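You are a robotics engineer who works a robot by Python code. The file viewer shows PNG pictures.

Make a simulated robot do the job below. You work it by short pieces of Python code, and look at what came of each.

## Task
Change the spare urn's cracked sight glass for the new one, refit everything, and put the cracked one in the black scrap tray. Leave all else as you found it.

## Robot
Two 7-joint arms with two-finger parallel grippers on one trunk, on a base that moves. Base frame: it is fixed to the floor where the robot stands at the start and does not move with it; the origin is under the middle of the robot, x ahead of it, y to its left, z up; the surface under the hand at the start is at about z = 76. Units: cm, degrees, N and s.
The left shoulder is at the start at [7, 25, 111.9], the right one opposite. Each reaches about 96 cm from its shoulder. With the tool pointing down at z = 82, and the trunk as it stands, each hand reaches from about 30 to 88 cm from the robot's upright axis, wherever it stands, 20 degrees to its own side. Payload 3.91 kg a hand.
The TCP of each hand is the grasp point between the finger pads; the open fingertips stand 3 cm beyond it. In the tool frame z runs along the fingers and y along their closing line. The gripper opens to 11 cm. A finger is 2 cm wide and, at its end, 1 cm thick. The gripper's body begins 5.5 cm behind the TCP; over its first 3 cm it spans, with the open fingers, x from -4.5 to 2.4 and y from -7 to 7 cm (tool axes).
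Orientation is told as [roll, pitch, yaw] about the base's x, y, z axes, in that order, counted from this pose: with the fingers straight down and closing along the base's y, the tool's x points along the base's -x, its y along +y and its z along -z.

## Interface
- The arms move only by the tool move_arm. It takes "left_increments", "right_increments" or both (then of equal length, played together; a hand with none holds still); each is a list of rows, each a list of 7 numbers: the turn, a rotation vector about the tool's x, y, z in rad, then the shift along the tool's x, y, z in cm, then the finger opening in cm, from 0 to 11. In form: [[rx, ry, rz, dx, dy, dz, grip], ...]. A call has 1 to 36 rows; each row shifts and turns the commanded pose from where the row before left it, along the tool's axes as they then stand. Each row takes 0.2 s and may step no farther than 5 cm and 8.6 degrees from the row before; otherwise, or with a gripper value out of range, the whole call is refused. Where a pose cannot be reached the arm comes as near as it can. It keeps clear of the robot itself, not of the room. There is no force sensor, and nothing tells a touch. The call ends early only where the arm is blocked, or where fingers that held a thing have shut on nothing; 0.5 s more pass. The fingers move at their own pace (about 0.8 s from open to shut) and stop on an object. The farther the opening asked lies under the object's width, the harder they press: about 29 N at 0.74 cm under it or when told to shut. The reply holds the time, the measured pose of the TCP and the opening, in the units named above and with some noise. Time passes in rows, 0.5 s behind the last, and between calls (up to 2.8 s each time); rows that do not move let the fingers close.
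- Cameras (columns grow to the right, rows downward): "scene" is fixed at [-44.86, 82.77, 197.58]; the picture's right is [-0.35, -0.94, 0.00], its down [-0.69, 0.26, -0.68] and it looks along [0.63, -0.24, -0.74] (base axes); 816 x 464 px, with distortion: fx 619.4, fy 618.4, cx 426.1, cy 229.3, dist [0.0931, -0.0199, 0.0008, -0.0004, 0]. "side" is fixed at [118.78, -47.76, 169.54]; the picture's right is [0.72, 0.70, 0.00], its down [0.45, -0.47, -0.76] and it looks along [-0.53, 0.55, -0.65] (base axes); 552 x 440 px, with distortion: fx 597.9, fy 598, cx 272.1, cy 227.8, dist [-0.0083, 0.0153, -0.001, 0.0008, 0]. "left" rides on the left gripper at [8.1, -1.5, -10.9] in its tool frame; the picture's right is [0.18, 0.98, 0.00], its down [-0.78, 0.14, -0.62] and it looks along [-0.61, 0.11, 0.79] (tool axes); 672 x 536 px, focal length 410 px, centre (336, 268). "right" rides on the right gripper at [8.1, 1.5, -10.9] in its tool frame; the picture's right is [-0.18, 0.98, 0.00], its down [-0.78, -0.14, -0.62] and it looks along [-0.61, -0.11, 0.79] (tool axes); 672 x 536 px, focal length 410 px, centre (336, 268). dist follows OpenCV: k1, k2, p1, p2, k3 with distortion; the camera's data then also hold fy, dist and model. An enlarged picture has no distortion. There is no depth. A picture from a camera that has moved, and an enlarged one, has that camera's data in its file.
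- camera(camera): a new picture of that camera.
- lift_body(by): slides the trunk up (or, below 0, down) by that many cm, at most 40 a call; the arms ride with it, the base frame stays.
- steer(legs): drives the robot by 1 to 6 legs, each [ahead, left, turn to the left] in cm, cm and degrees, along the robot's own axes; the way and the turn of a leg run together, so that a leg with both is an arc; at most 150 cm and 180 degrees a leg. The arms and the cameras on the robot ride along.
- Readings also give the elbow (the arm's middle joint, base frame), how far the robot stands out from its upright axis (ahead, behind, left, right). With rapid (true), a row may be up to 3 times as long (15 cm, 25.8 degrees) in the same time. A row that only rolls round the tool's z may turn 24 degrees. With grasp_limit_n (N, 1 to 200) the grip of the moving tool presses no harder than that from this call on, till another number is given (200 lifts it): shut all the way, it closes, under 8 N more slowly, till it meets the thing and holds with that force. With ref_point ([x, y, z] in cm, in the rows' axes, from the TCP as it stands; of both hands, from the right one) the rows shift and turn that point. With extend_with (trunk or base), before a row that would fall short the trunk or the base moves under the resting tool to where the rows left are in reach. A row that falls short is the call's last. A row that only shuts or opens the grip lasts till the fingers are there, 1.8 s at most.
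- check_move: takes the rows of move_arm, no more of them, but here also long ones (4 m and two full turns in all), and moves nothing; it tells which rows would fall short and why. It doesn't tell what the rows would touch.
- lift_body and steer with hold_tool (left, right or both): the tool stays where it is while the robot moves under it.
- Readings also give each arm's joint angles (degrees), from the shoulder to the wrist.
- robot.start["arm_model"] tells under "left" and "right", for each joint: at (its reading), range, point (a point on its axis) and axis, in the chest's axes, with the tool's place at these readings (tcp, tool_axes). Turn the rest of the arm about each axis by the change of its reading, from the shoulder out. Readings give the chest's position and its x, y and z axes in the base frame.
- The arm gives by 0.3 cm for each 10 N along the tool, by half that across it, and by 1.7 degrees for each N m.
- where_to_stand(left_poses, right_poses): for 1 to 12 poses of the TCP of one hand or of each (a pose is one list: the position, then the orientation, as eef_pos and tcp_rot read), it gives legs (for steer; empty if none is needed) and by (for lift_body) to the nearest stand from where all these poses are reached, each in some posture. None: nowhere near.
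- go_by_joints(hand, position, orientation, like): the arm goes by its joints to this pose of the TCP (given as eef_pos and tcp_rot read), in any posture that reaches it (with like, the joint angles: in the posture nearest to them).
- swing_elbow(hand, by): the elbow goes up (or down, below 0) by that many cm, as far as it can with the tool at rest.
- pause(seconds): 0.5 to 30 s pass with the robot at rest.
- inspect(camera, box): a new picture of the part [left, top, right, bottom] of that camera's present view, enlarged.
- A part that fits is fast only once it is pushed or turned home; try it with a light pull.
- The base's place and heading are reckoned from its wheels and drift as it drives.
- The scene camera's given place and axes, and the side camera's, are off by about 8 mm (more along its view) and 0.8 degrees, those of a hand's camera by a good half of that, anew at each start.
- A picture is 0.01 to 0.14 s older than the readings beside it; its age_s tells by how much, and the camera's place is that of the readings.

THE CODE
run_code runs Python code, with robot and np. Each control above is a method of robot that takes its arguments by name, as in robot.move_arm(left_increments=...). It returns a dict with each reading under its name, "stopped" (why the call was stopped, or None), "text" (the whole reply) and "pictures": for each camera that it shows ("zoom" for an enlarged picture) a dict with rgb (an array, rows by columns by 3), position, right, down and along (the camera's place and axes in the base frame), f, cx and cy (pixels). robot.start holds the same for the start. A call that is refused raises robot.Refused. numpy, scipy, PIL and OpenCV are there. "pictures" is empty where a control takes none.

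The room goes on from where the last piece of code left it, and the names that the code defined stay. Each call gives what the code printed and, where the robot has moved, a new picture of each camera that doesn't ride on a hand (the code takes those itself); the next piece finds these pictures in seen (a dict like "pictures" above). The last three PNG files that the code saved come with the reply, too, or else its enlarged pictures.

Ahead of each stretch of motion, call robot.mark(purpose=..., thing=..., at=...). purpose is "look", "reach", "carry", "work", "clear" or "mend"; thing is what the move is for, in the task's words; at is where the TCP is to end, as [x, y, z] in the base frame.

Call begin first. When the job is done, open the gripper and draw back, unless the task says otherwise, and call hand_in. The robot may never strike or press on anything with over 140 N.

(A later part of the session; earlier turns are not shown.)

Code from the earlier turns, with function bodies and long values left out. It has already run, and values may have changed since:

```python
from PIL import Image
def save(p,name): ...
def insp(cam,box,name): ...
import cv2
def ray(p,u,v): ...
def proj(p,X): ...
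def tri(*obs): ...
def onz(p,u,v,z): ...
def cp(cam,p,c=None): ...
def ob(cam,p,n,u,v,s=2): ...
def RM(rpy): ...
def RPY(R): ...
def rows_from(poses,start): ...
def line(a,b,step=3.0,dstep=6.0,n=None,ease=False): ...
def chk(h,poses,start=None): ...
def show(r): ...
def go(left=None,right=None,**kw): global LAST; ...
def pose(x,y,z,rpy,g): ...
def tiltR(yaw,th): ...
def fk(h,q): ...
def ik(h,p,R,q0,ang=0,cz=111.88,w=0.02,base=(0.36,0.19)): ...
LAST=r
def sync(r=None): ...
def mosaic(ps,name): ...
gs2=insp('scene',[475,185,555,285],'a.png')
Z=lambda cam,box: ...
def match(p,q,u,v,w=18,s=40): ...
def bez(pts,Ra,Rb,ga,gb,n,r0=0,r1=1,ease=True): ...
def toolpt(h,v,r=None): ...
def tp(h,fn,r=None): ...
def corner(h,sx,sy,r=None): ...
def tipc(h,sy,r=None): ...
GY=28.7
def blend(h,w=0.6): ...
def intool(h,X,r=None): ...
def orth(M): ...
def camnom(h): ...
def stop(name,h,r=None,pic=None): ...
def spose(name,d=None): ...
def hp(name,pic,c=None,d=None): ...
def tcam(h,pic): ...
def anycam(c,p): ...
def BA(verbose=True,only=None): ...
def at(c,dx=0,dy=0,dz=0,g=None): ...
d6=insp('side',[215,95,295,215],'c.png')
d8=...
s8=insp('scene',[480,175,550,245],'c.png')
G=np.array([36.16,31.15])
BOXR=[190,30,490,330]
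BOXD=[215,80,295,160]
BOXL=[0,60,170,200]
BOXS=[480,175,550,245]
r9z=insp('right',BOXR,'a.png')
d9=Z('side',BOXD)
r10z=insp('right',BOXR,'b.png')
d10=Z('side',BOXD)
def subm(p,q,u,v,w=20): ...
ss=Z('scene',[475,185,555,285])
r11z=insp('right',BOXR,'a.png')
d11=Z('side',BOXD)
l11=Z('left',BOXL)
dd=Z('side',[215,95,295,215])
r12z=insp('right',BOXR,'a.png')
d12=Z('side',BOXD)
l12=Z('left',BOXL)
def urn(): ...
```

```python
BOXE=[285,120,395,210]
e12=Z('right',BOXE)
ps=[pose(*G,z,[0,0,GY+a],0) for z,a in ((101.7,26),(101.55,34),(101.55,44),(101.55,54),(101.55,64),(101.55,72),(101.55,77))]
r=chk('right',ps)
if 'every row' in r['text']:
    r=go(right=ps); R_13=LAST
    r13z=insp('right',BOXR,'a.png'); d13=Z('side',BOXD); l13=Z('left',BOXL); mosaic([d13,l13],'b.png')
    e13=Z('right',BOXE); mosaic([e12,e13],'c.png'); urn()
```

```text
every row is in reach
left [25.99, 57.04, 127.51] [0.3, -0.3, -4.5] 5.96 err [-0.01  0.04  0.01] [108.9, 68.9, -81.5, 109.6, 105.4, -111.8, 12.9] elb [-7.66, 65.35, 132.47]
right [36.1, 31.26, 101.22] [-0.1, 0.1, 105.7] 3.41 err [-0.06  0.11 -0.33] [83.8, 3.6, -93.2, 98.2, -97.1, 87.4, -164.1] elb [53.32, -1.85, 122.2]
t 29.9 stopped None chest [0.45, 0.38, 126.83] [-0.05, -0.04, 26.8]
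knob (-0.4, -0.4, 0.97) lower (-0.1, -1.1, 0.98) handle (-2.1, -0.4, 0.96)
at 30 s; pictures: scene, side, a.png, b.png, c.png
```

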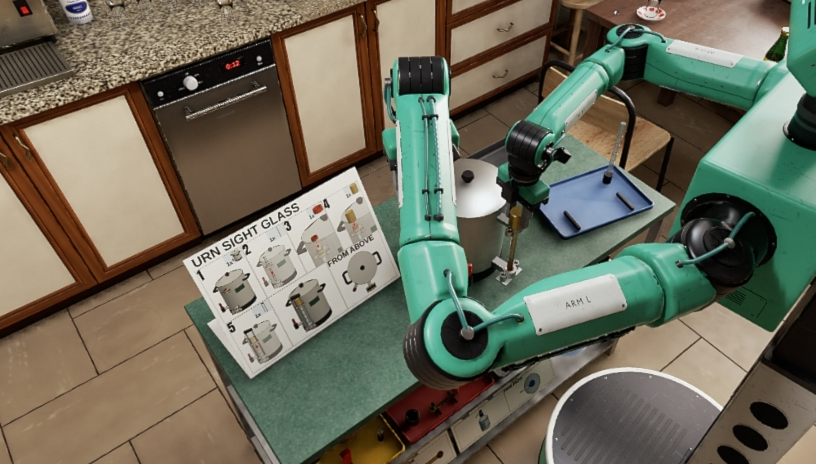

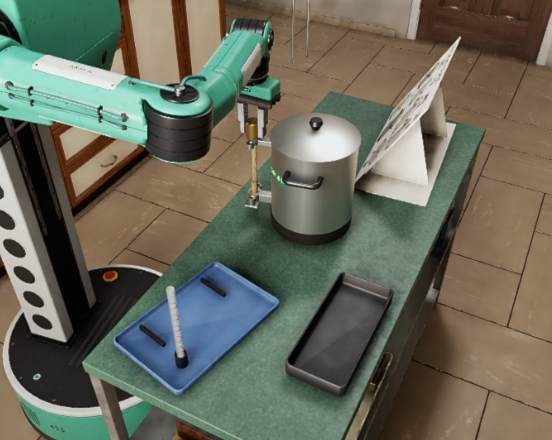

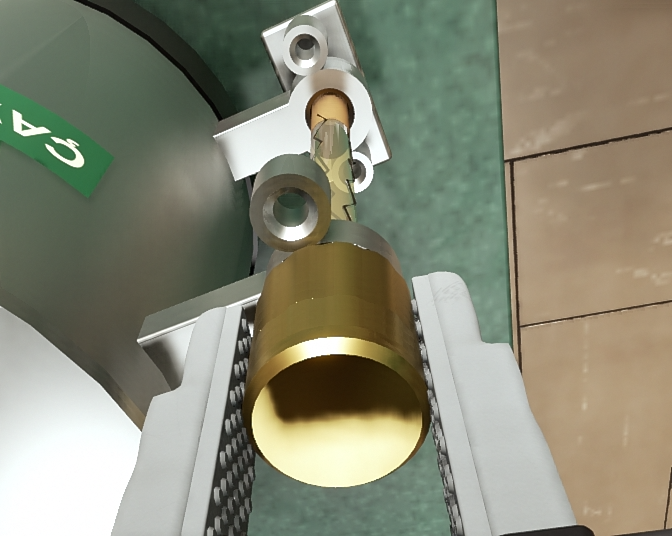

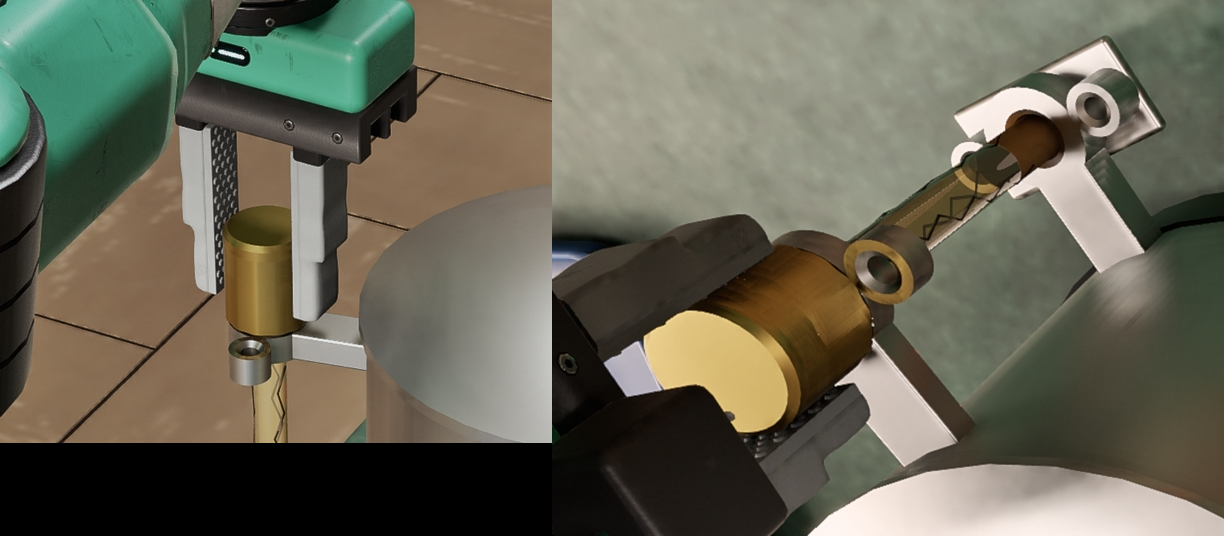

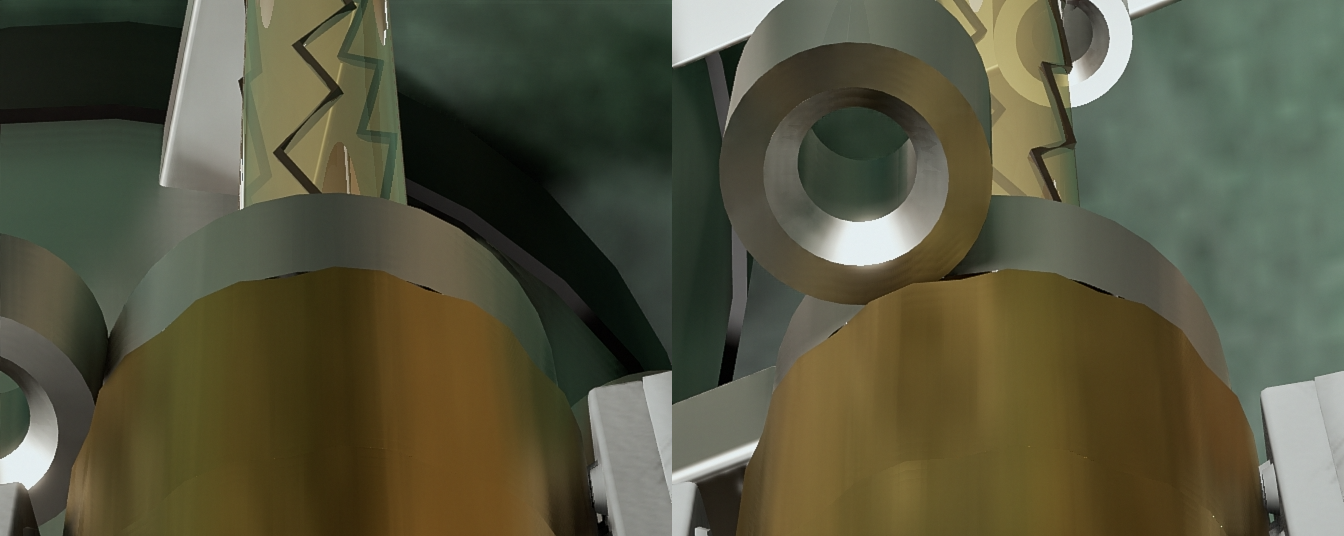

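```python
s13=Z('scene',BOXS)
print('side eye',subm(d8,d13,250,365,18),'cap bl',subm(d8,d13,232,322,8),'cap top',subm(d8,d13,236,218,10))
print('scene eye',subm(s8,s13,374,370,22),'cap bot',subm(s8,s13,440,352,12),'ring',subm(s8,s13,445,375,10),'cap top',subm(s8,s13,450,270,14))
def crop(p,box,k): return dict(rgb=np.array(Image.fromarray(p['rgb'].astype('uint8')).crop(box).resize(((box[2]-box[0])*k,(box[3]-box[1])*k),Image.BICUBIC)))
mosaic([crop(s8,(335,190,500,410),4),crop(s13,(335,190,500,410),4)],'a.png')
mosaic([crop(d8,(200,195,340,395),4),crop(d13,(200,195,340,395),4)],'b.png')
c=insp('scene',[440,350,560,450],'c.png')
```

```text
side eye (-0.1, -1.8, 0.97) cap bl (-2.0, -4.2, 0.91) cap top (13.3, -7.4, 0.65)
scene eye (-1.6, 2.0, 0.95) cap bot (23.7, -0.0, 0.75) ring (-0.9, 2.1, 0.98) cap top (-10.2, 2.7, 0.53)
at 30 s; pictures: a.png, b.png, c.png
```

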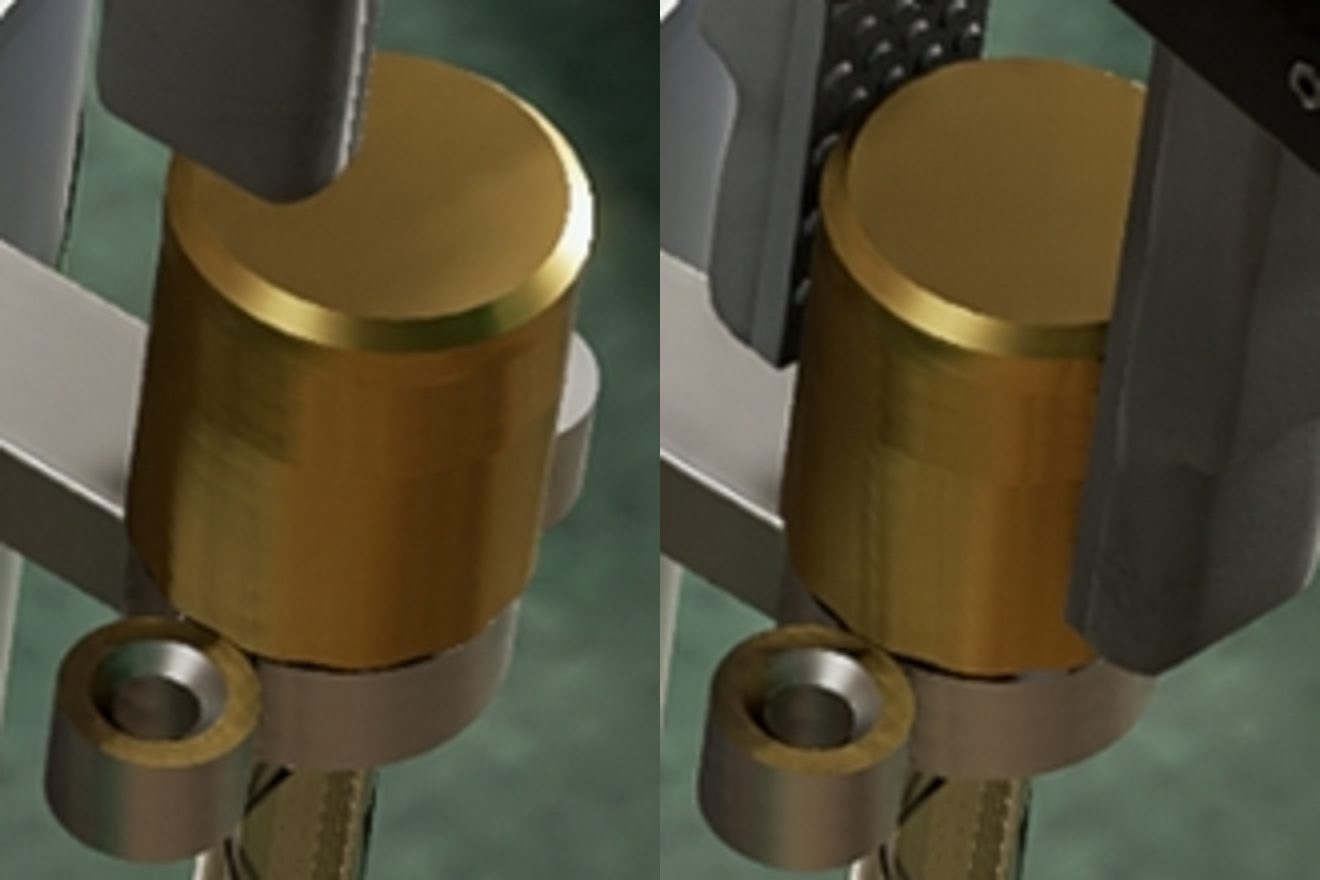

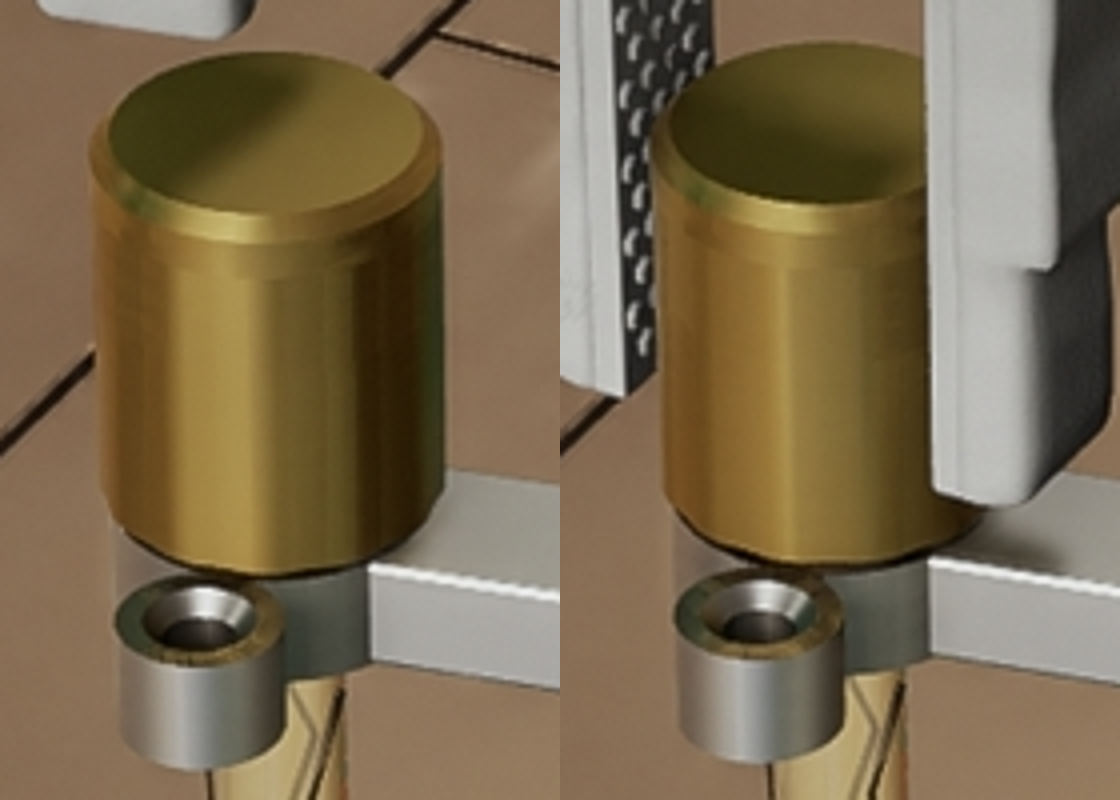

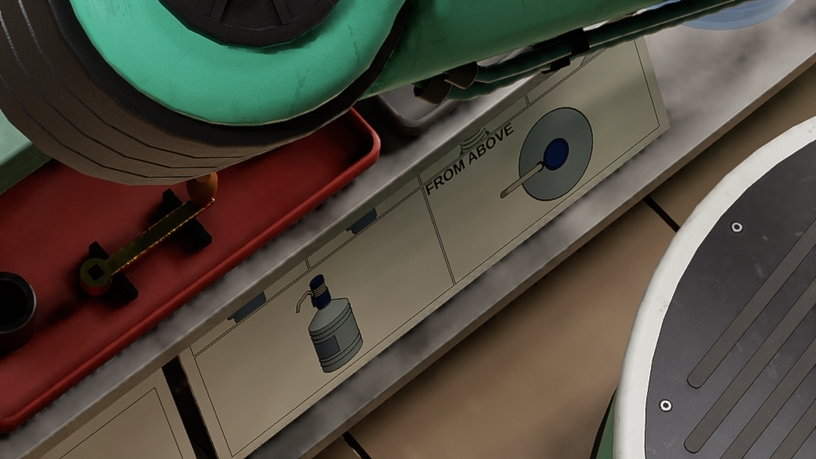

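```python
mosaic([crop(d,(270,200,325,370),5) for d in (d8,d9,d10,d11,d12,d13)],'a.png')
def edge(p,u,v0,v1,fn,w=1):
    im=fn(p['rgb'].astype(float))[v0:v1,u-w:u+w+1].mean(1); g=np.abs(np.diff(im)); k=g.argmax(); lo,hi=max(0,k-2),k+3
    return round(float(v0+0.5+(np.arange(len(g))[lo:hi]*g[lo:hi]).sum()/g[lo:hi].sum()),2)
gray=lambda a:a.mean(2); yel=lambda a:a[...,0]-a[...,2]
for nm,d in zip('8 9 10 11 12 13'.split(),(d8,d9,d10,d11,d12,d13)):
    e=subm(d8,d,250,368,16); print(nm,e,'hand',subm(d9,d,248,162,14))
mosaic([crop(d,(280,200,420,280),4) for d in (r9z,r10z,r13z)],'b.png')
for d in (r9z,r10z,r11z,r12z,r13z):
    print([ (edge(d,u,212,236,gray),edge(d,u,234,262,yel)) for u in (340,345,350,375)],edge(d,338,478,495,gray),subm(r9z,d,328,100,22))
```

```text
8 (-0.0, -0.0, 1.0) hand (-16.8, 12.7, 0.23)
9 (0.2, 0.1, 0.97) hand (-0.0, 0.0, 1.0)
10 (1.8, -1.1, 0.97) hand (2.9, -1.1, 0.95)
11 (1.4, -1.4, 0.97) hand (5.2, 0.1, 0.49)
12 (4.6, -3.7, 0.96) hand (11.2, -2.0, 0.51)
13 (-0.2, -1.8, 0.98) hand (24.5, 7.2, 0.23)
[(218.92, 240.78), (219.15, 241.16), (220.24, 241.83), (230.75, 250.63)] 486.62 (-0.0, -0.0, 1.0)
[(218.87, 240.77), (219.45, 241.0), (213.71, 241.81), (230.87, 250.57)] 486.54 (0.1, 0.0, 0.95)
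[(218.47, 240.69), (218.61, 241.29), (219.37, 241.9), (230.49, 250.59)] 486.5 (0.2, 0.5, 0.9)
[(218.65, 240.75), (219.36, 241.41), (219.33, 241.93), (230.52, 250.61)] 486.65 (0.7, 0.6, 0.87)
[(218.98, 241.52), (219.59, 241.8), (220.04, 242.65), (231.29, 251.44)] 486.54 (-10.7, -18.5, 0.51)
at 30 s; pictures: a.png, b.png
```

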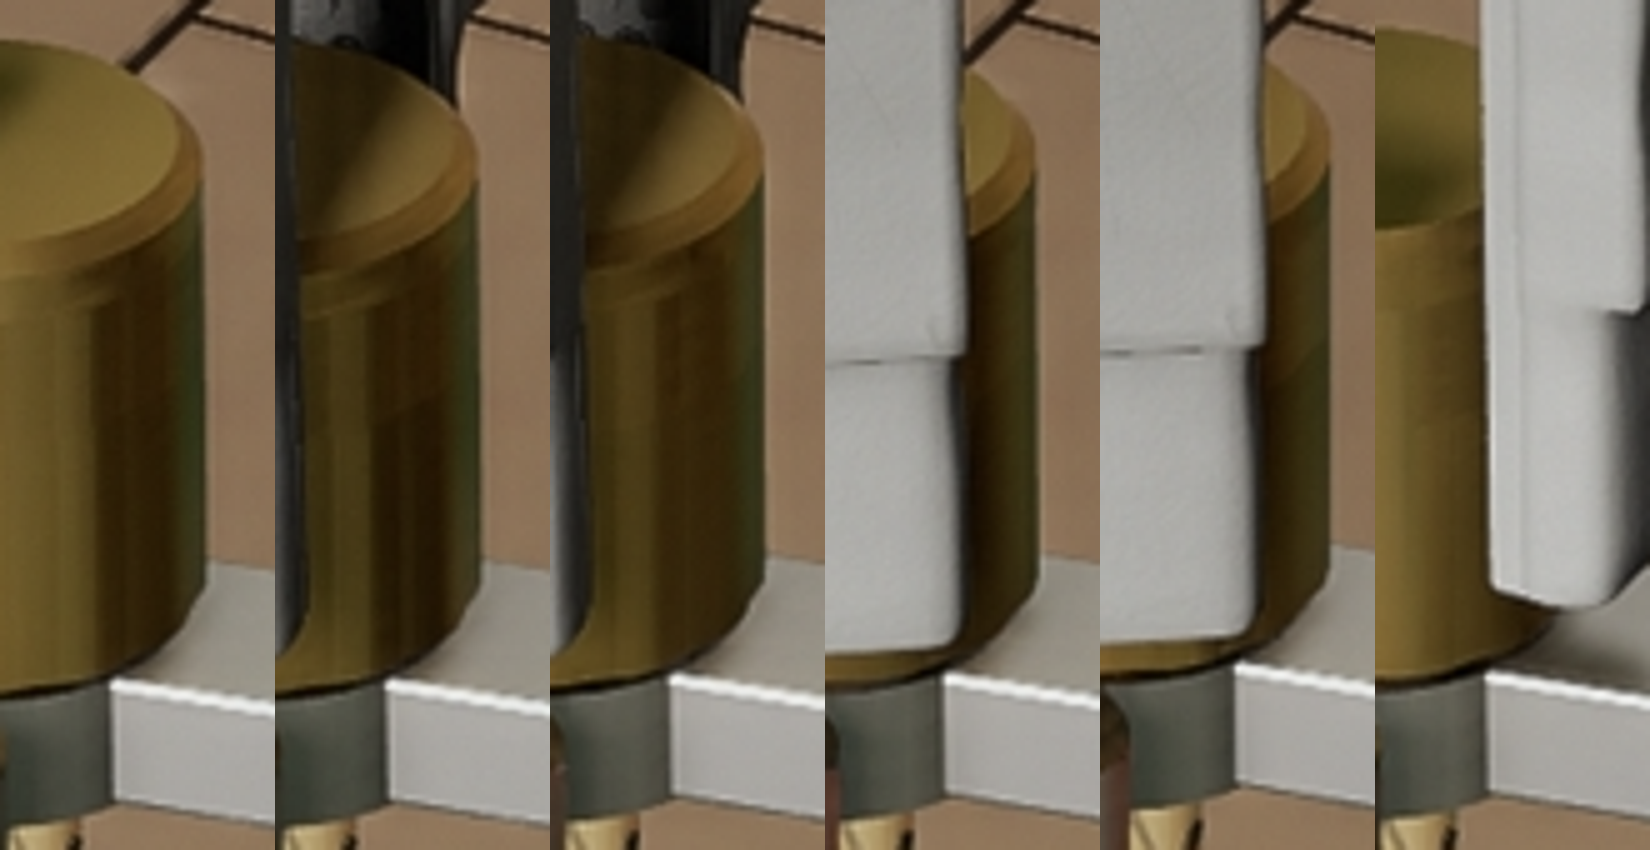

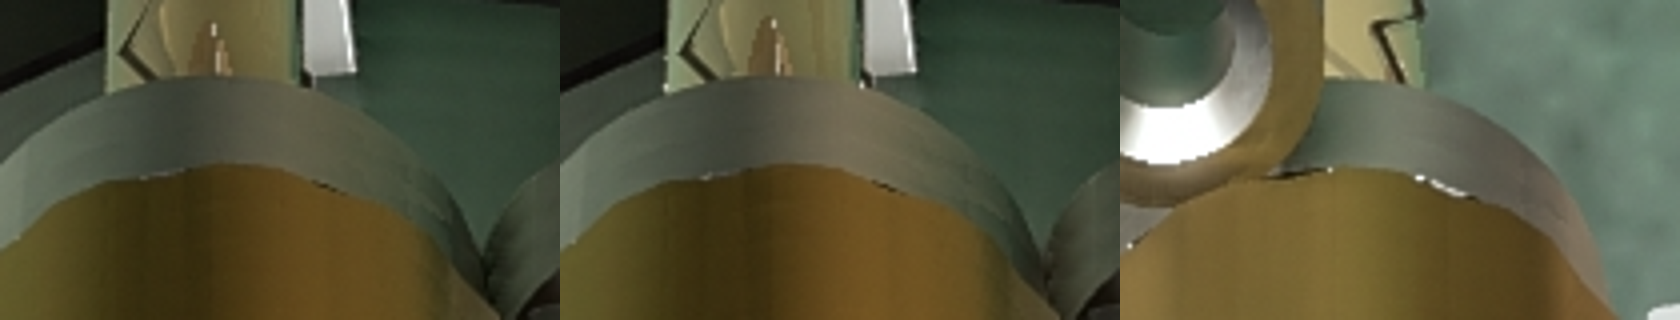

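```python
Y=GY+77
ps=[pose(*G,101.2,[0,0,Y],0),pose(*G,101.2,[0,0,Y],4.0)]+[pose(*G,101.2,[0,0,Y-a],4.0) for a in (12,35,58,81,104,127,150,173,192,200)]+[pose(*G,101.2,[0,0,Y-200],4.0),pose(*G,101.2,[0,0,Y-200],0)]
r=chk('right',ps)
if 'every row' in r['text']:
    robot.mark(purpose='work',thing='brass cap',at=[*G,101.5])
    r=go(right=ps); Y=Y-200
    e14=Z('right',BOXE); d14=Z('side',BOXD); urn()
    r=go(right=[pose(*G,z,[0,0,Y+a],0) for z,a in ((101.35,5),(101.5,14),(101.5,24),(101.5,33))])
    e15=Z('right',BOXE); d15=Z('side',BOXD); urn()
    mosaic([e14,e15],'a.png'); mosaic([crop(d,(190,180,350,395),3) for d in (d13,d14,d15)],'b.png')
```

```text
every row is in reach
left [25.9, 57.11, 127.49] [0.3, -0.3, -4.5] 5.96 err [-0.1   0.11 -0.01] [108.8, 68.8, -81.5, 109.6, 105.4, -111.8, 12.9] elb [-7.67, 64.97, 132.55]
right [36.06, 31.25, 101.22] [0.1, 0.1, -94.3] 3.46 err [-0.1   0.1   0.02] [72.3, 3.1, -81.7, 98.1, -107.0, 99.2, 33.2] elb [51.75, -2.37, 114.83]
t 33.3 stopped None chest [0.17, 0.32, 126.76] [-0.05, -0.04, 26.8]
knob (-0.5, -0.4, 0.97) lower (-0.2, -1.1, 0.98) handle (-2.1, -0.4, 0.96)
left [25.93, 57.14, 127.49] [0.3, -0.3, -4.7] 5.96 err [-0.07  0.14 -0.01] [108.9, 68.8, -81.5, 109.6, 105.4, -111.8, 12.9] elb [-7.67, 64.97, 132.55]
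right [36.11, 31.27, 101.23] [-0.1, -0.1, -61.1] 3.46 err [-0.05  0.12 -0.27] [75.1, 3.5, -84.4, 98.2, -104.5, 96.5, 0.8] elb [52.17, -2.33, 116.73]
t 34.6 stopped None chest [0.22, 0.37, 126.75] [-0.05, -0.04, 26.8]
knob (-0.4, -0.4, 0.97) lower (-0.1, -1.1, 0.97) handle (-2.1, -0.4, 0.97)
at 35 s; pictures: scene, side, a.png, b.png
```

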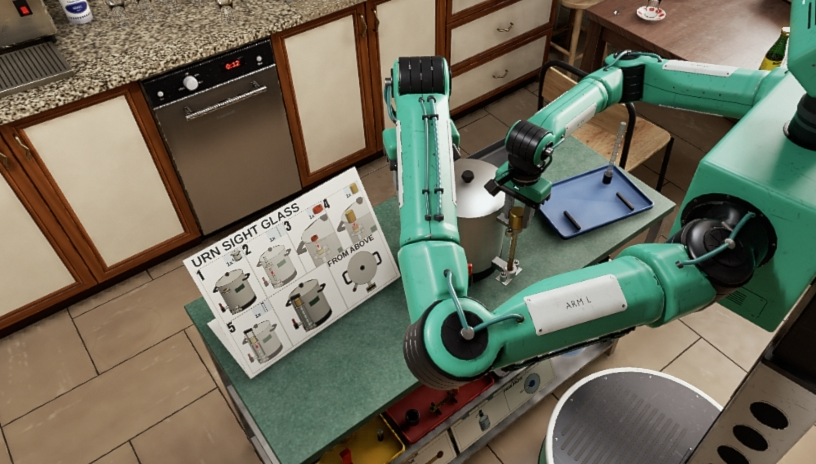

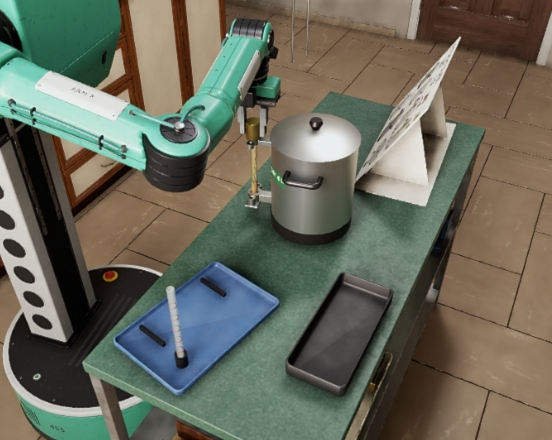

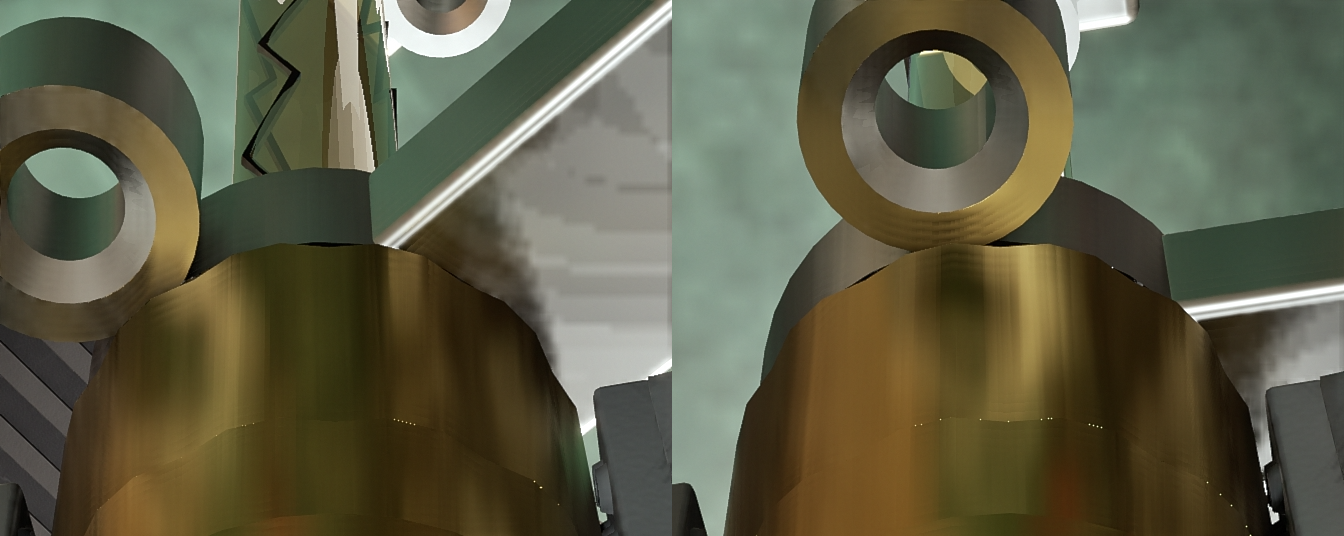

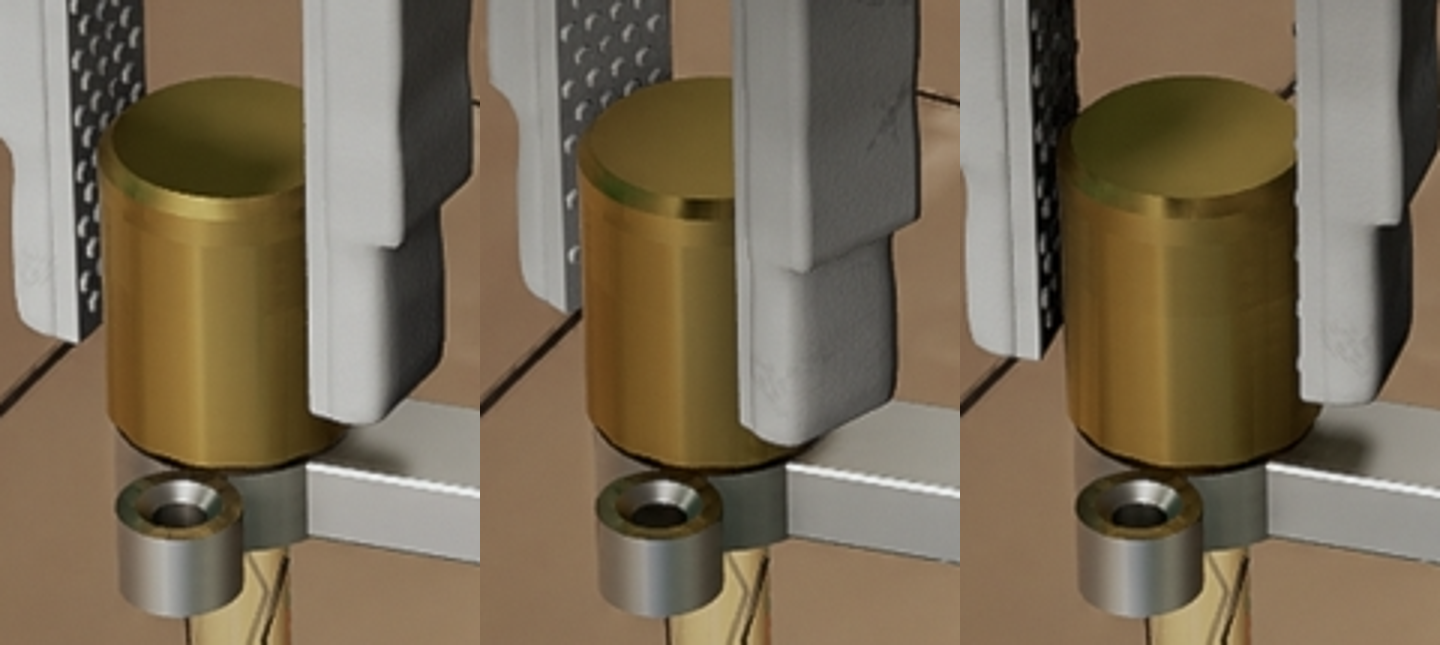

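```python
def captop(d): return round(float(np.mean([edge(d,u,185,215,lambda a:a[...,2]) for u in (262,265,268,271)])),2)
ps=[pose(*G,101.5,[0,0,Y+a],0) for a in (42,58,76,94,112,130,148,166,182,194)]
r=go(right=ps)
e16=Z('right',BOXE); d16=Z('side',BOXD); urn()
print([captop(d) for d in (d8,d13,d14,d15,d16)])
mosaic([e13,e16],'a.png'); mosaic([crop(d,(190,180,350,395),3) for d in (d13,d15,d16)],'b.png')
```

```text
left [25.9, 57.15, 127.47] [0.3, -0.1, -4.5] 5.96 err [-0.1   0.15 -0.03] [108.8, 68.9, -81.5, 109.8, 105.4, -111.7, 13.0] elb [-7.91, 65.26, 132.4]
right [35.92, 31.37, 101.38] [-0.1, -0.4, 100.1] 3.46 err [-0.24  0.22 -0.12] [83.4, 3.7, -92.9, 98.2, -97.5, 87.3, -158.6] elb [53.28, -1.99, 122.35]
t 36.9 stopped None chest [0.33, 0.64, 127.04] [-0.05, -0.04, 26.8]
knob (-0.6, -0.2, 0.97) lower (-0.2, -1.0, 0.98) handle (-2.0, -0.3, 0.97)
[207.4, 204.95, 204.98, 204.92, 203.56]
at 37 s; pictures: scene, side, a.png, b.png
```

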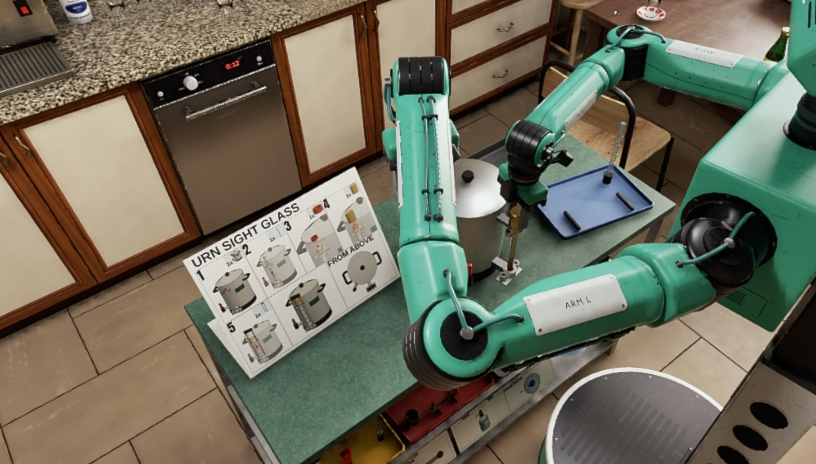

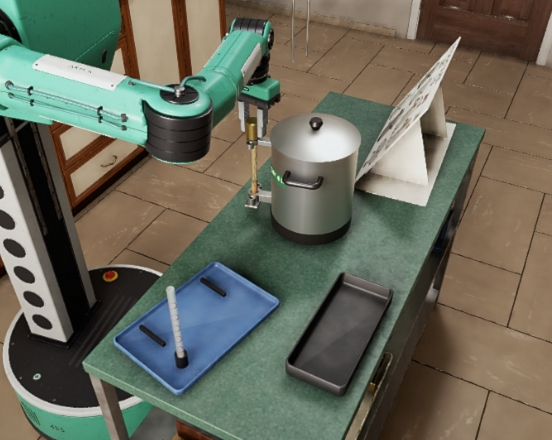

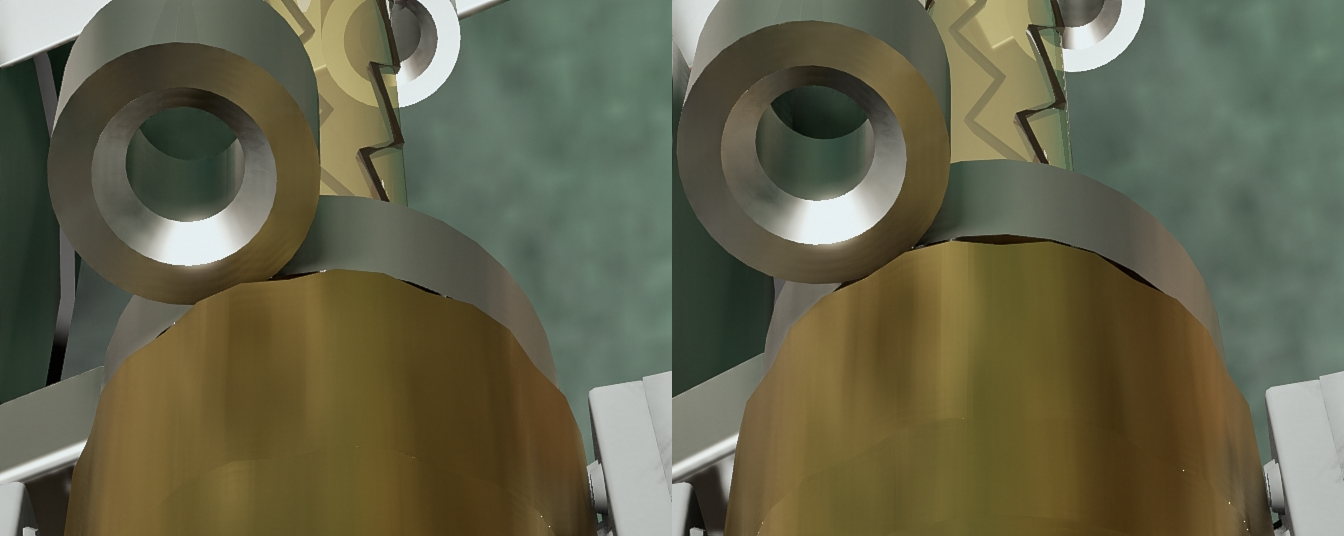

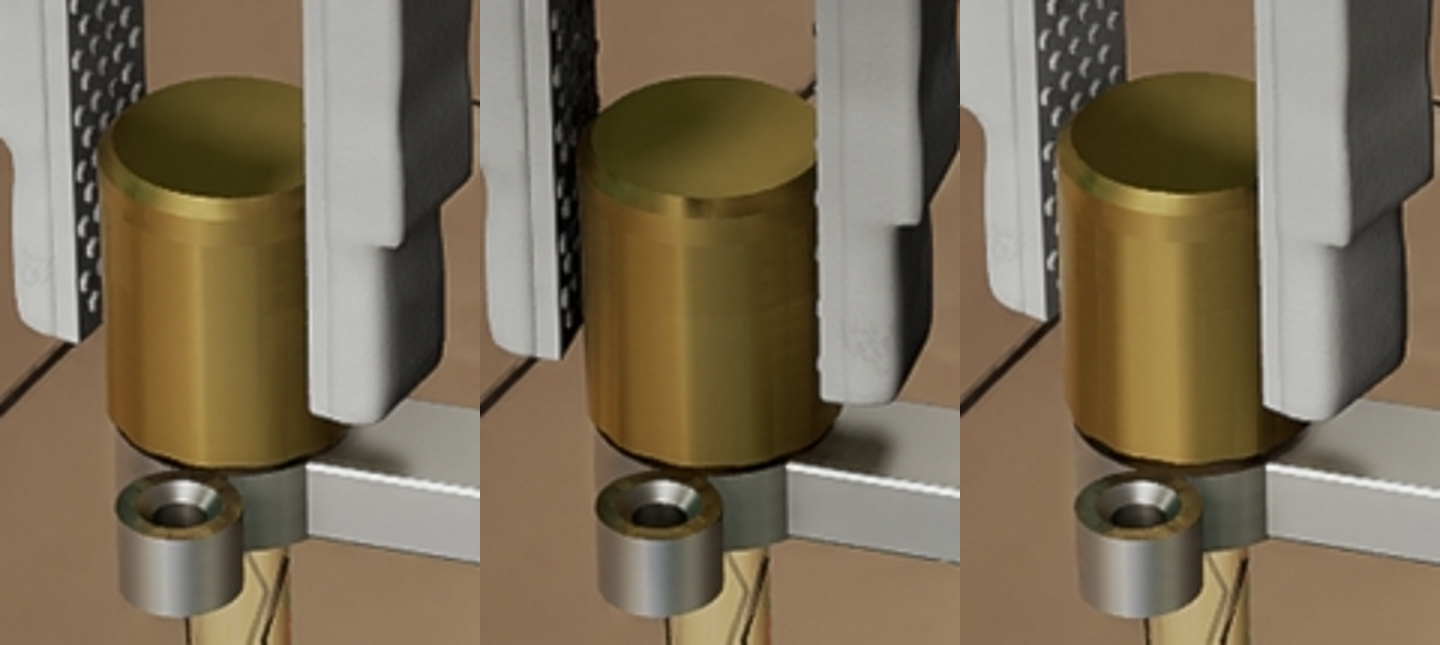

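```python
Y=Y+194
r=go(right=[pose(*G,z,[0,0,Y],0) for z in (101.75,)])
e17=Z('right',BOXE); d17=Z('side',BOXD); urn()
print([captop(d) for d in (d16,d17)],subm(d16,d17,250,368,16))
mosaic([e16,e17],'a.png')
r17z=insp('right',BOXR,'b.png')
```

```text
left [25.96, 57.06, 127.46] [0.3, 0.0, -4.7] 5.96 err [-0.04  0.06 -0.04] [108.8, 68.9, -81.5, 109.8, 105.4, -111.7, 13.0] elb [-7.67, 65.06, 132.63]
right [36.09, 31.18, 101.45] [-0.2, -0.1, 100.1] 3.46 err [-0.07  0.03 -0.3 ] [83.5, 3.7, -92.9, 98.3, -97.4, 87.4, -158.4] elb [53.5, -2.05, 122.49]
t 37.5 stopped None chest [0.41, 0.62, 126.9] [-0.05, -0.04, 26.8]
knob (-0.9, -0.1, 0.99) lower (-0.8, -0.2, 0.98) handle (-1.1, -0.2, 0.99)
[203.56, 204.47] (-0.9, 1.0, 0.98)
at 38 s; pictures: scene, side, a.png, b.png
```

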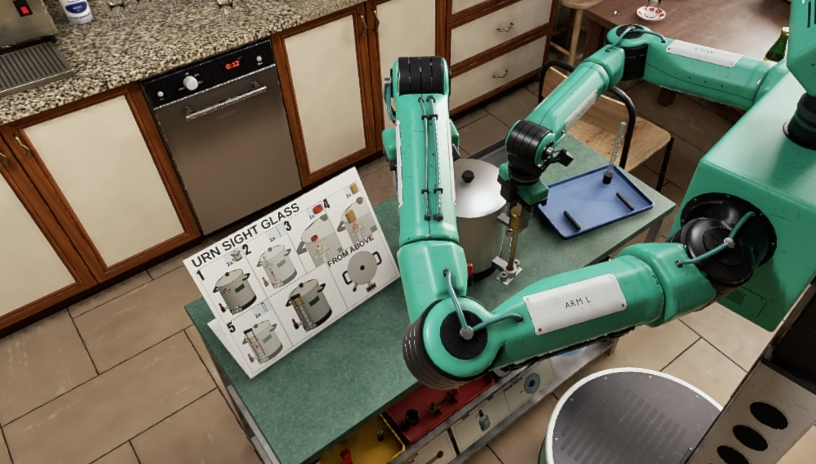

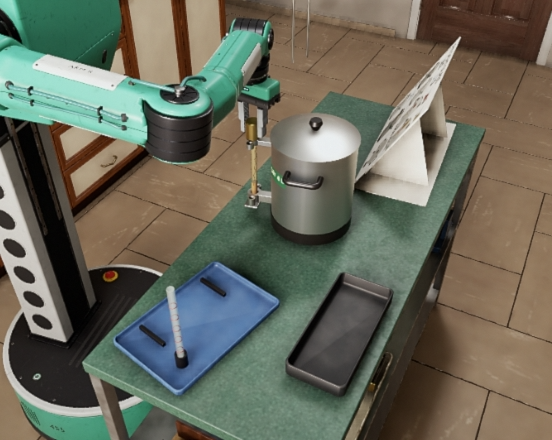

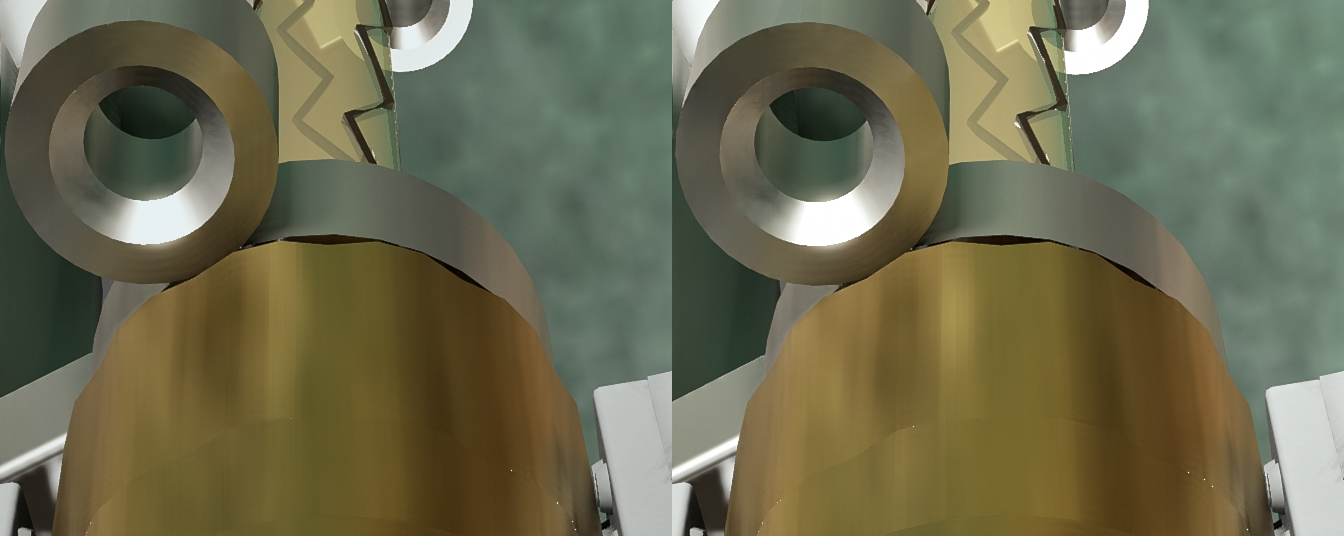

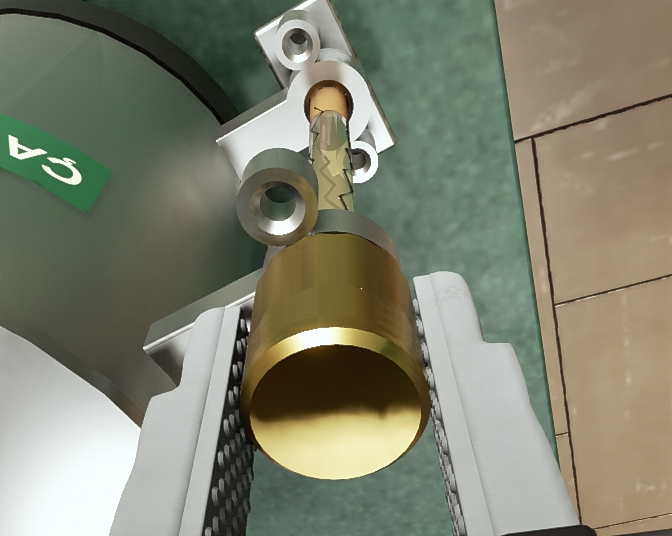

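```python
def rollrows(xy,z0,z1,y0,y1,g,mx=22):
    n=int(np.ceil(abs(y1-y0)/mx))+1
    w=np.ones(n); w[0]=w[-1]=0.5; t=np.cumsum(w)/w.sum()
    return [pose(*xy,z0+(z1-z0)*u,[0,0,y0+(y1-y0)*u],g) for u in t]
ps=[pose(*G,101.35,[0,0,Y],0),pose(*G,101.35,[0,0,Y],4.1)]+rollrows(G,101.35,101.35,Y,-190,4.1,23.5)
r=chk('right',ps)
if 'every row' in r['text']:
    r=go(right=ps); Y=-190
    r18z=insp('right',BOXR,'a.png'); urn()
    im=r18z['rgb'].astype('uint8').copy()
def circ(im,cam,c,rad,col=(255,0,0),R=np.eye(3),n=36):
    for a in np.linspace(0,2*np.pi,n,endpoint=False):
        u,v=proj(cam,np.array(c)+R@[rad*np.cos(a),rad*np.sin(a),0]); cv2.circle(im,(int(round(u*16)),int(round(v*16))),16,col,-1,cv2.LINE_AA,4)
circ(im,tcam('right',r18z),[0,0,-0.25],1.5); Image.fromarray(im).save('a.png')
```

```text
every row is in reach
left [25.91, 57.15, 127.56] [0.3, -0.2, -4.5] 5.96 err [-0.09  0.15  0.06] [108.8, 68.8, -81.5, 109.5, 105.4, -111.8, 12.9] elb [-7.63, 64.92, 132.49]
right [35.94, 31.16, 101.44] [0.0, 0.4, 170.0] 4.07 err [-0.22  0.01  0.09] [73.7, 3.2, -82.8, 98.2, -106.0, 98.3, 129.3] elb [52.26, -2.33, 116.1]
t 41.4 stopped None chest [0.26, 0.46, 127.05] [-0.05, -0.04, 26.8]
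knob (-1.2, -0.1, 0.99) lower (-1.1, 0.2, 0.97) handle (-0.9, -0.0, 0.99)
at 41 s; pictures: scene, side, a.png
```

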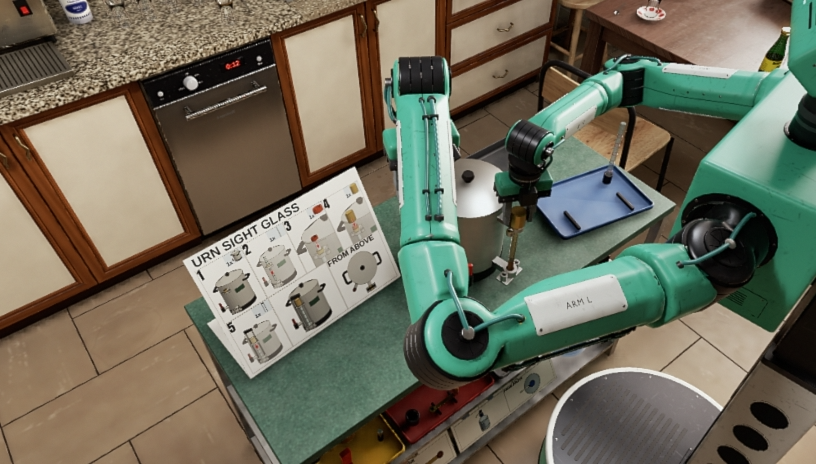

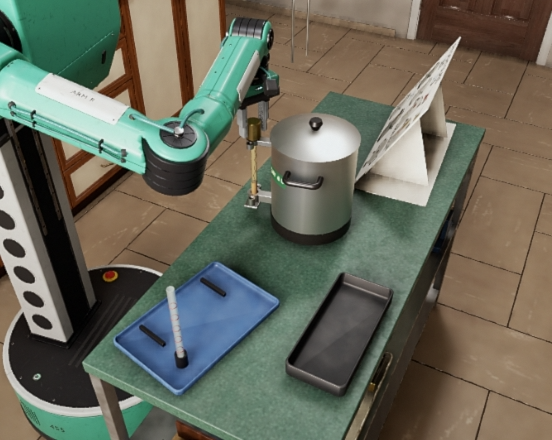

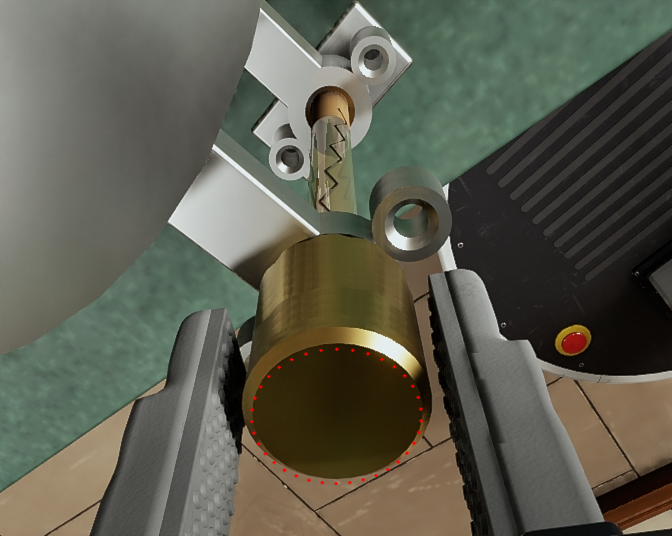

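```python
G2=G+[0.03,-0.02]
ps=[pose(*G2,101.35,[0,0,Y],4.1),pose(*G2,101.35,[0,0,Y],0)]+rollrows(G2,101.45,101.7,Y,100,0,20)+[pose(*G2,101.85,[0,0,100],0)]
r=go(right=ps); Y=100
e19=Z('right',BOXE); d19=Z('side',BOXD); urn()
print([captop(d) for d in (d17,d19)],subm(d17,d19,250,368,16))
mosaic([e17,e19],'a.png'); mosaic([crop(d,(190,180,350,395),3) for d in (d17,d19)],'b.png')
```

```text
left [25.96, 57.17, 127.55] [0.3, -0.2, -4.5] 5.96 err [-0.04  0.17  0.05] [108.9, 68.8, -81.5, 109.6, 105.4, -111.8, 12.9] elb [-7.63, 64.92, 132.49]
right [36.09, 31.08, 101.58] [0.0, 0.1, 100.1] 3.42 err [-0.1  -0.05 -0.27] [86.7, 3.4, -95.6, 98.0, -94.2, 84.7, -158.5] elb [53.66, -1.5, 124.82]
t 45.7 stopped None chest [0.5, 0.49, 126.82] [-0.05, -0.04, 26.8]
knob (-0.5, -0.0, 0.98) lower (-1.0, -0.2, 0.98) handle (-0.4, -0.1, 0.99)
[204.47, 201.76] (0.3, 0.0, 0.98)
at 46 s; pictures: scene, side, a.png, b.png
```

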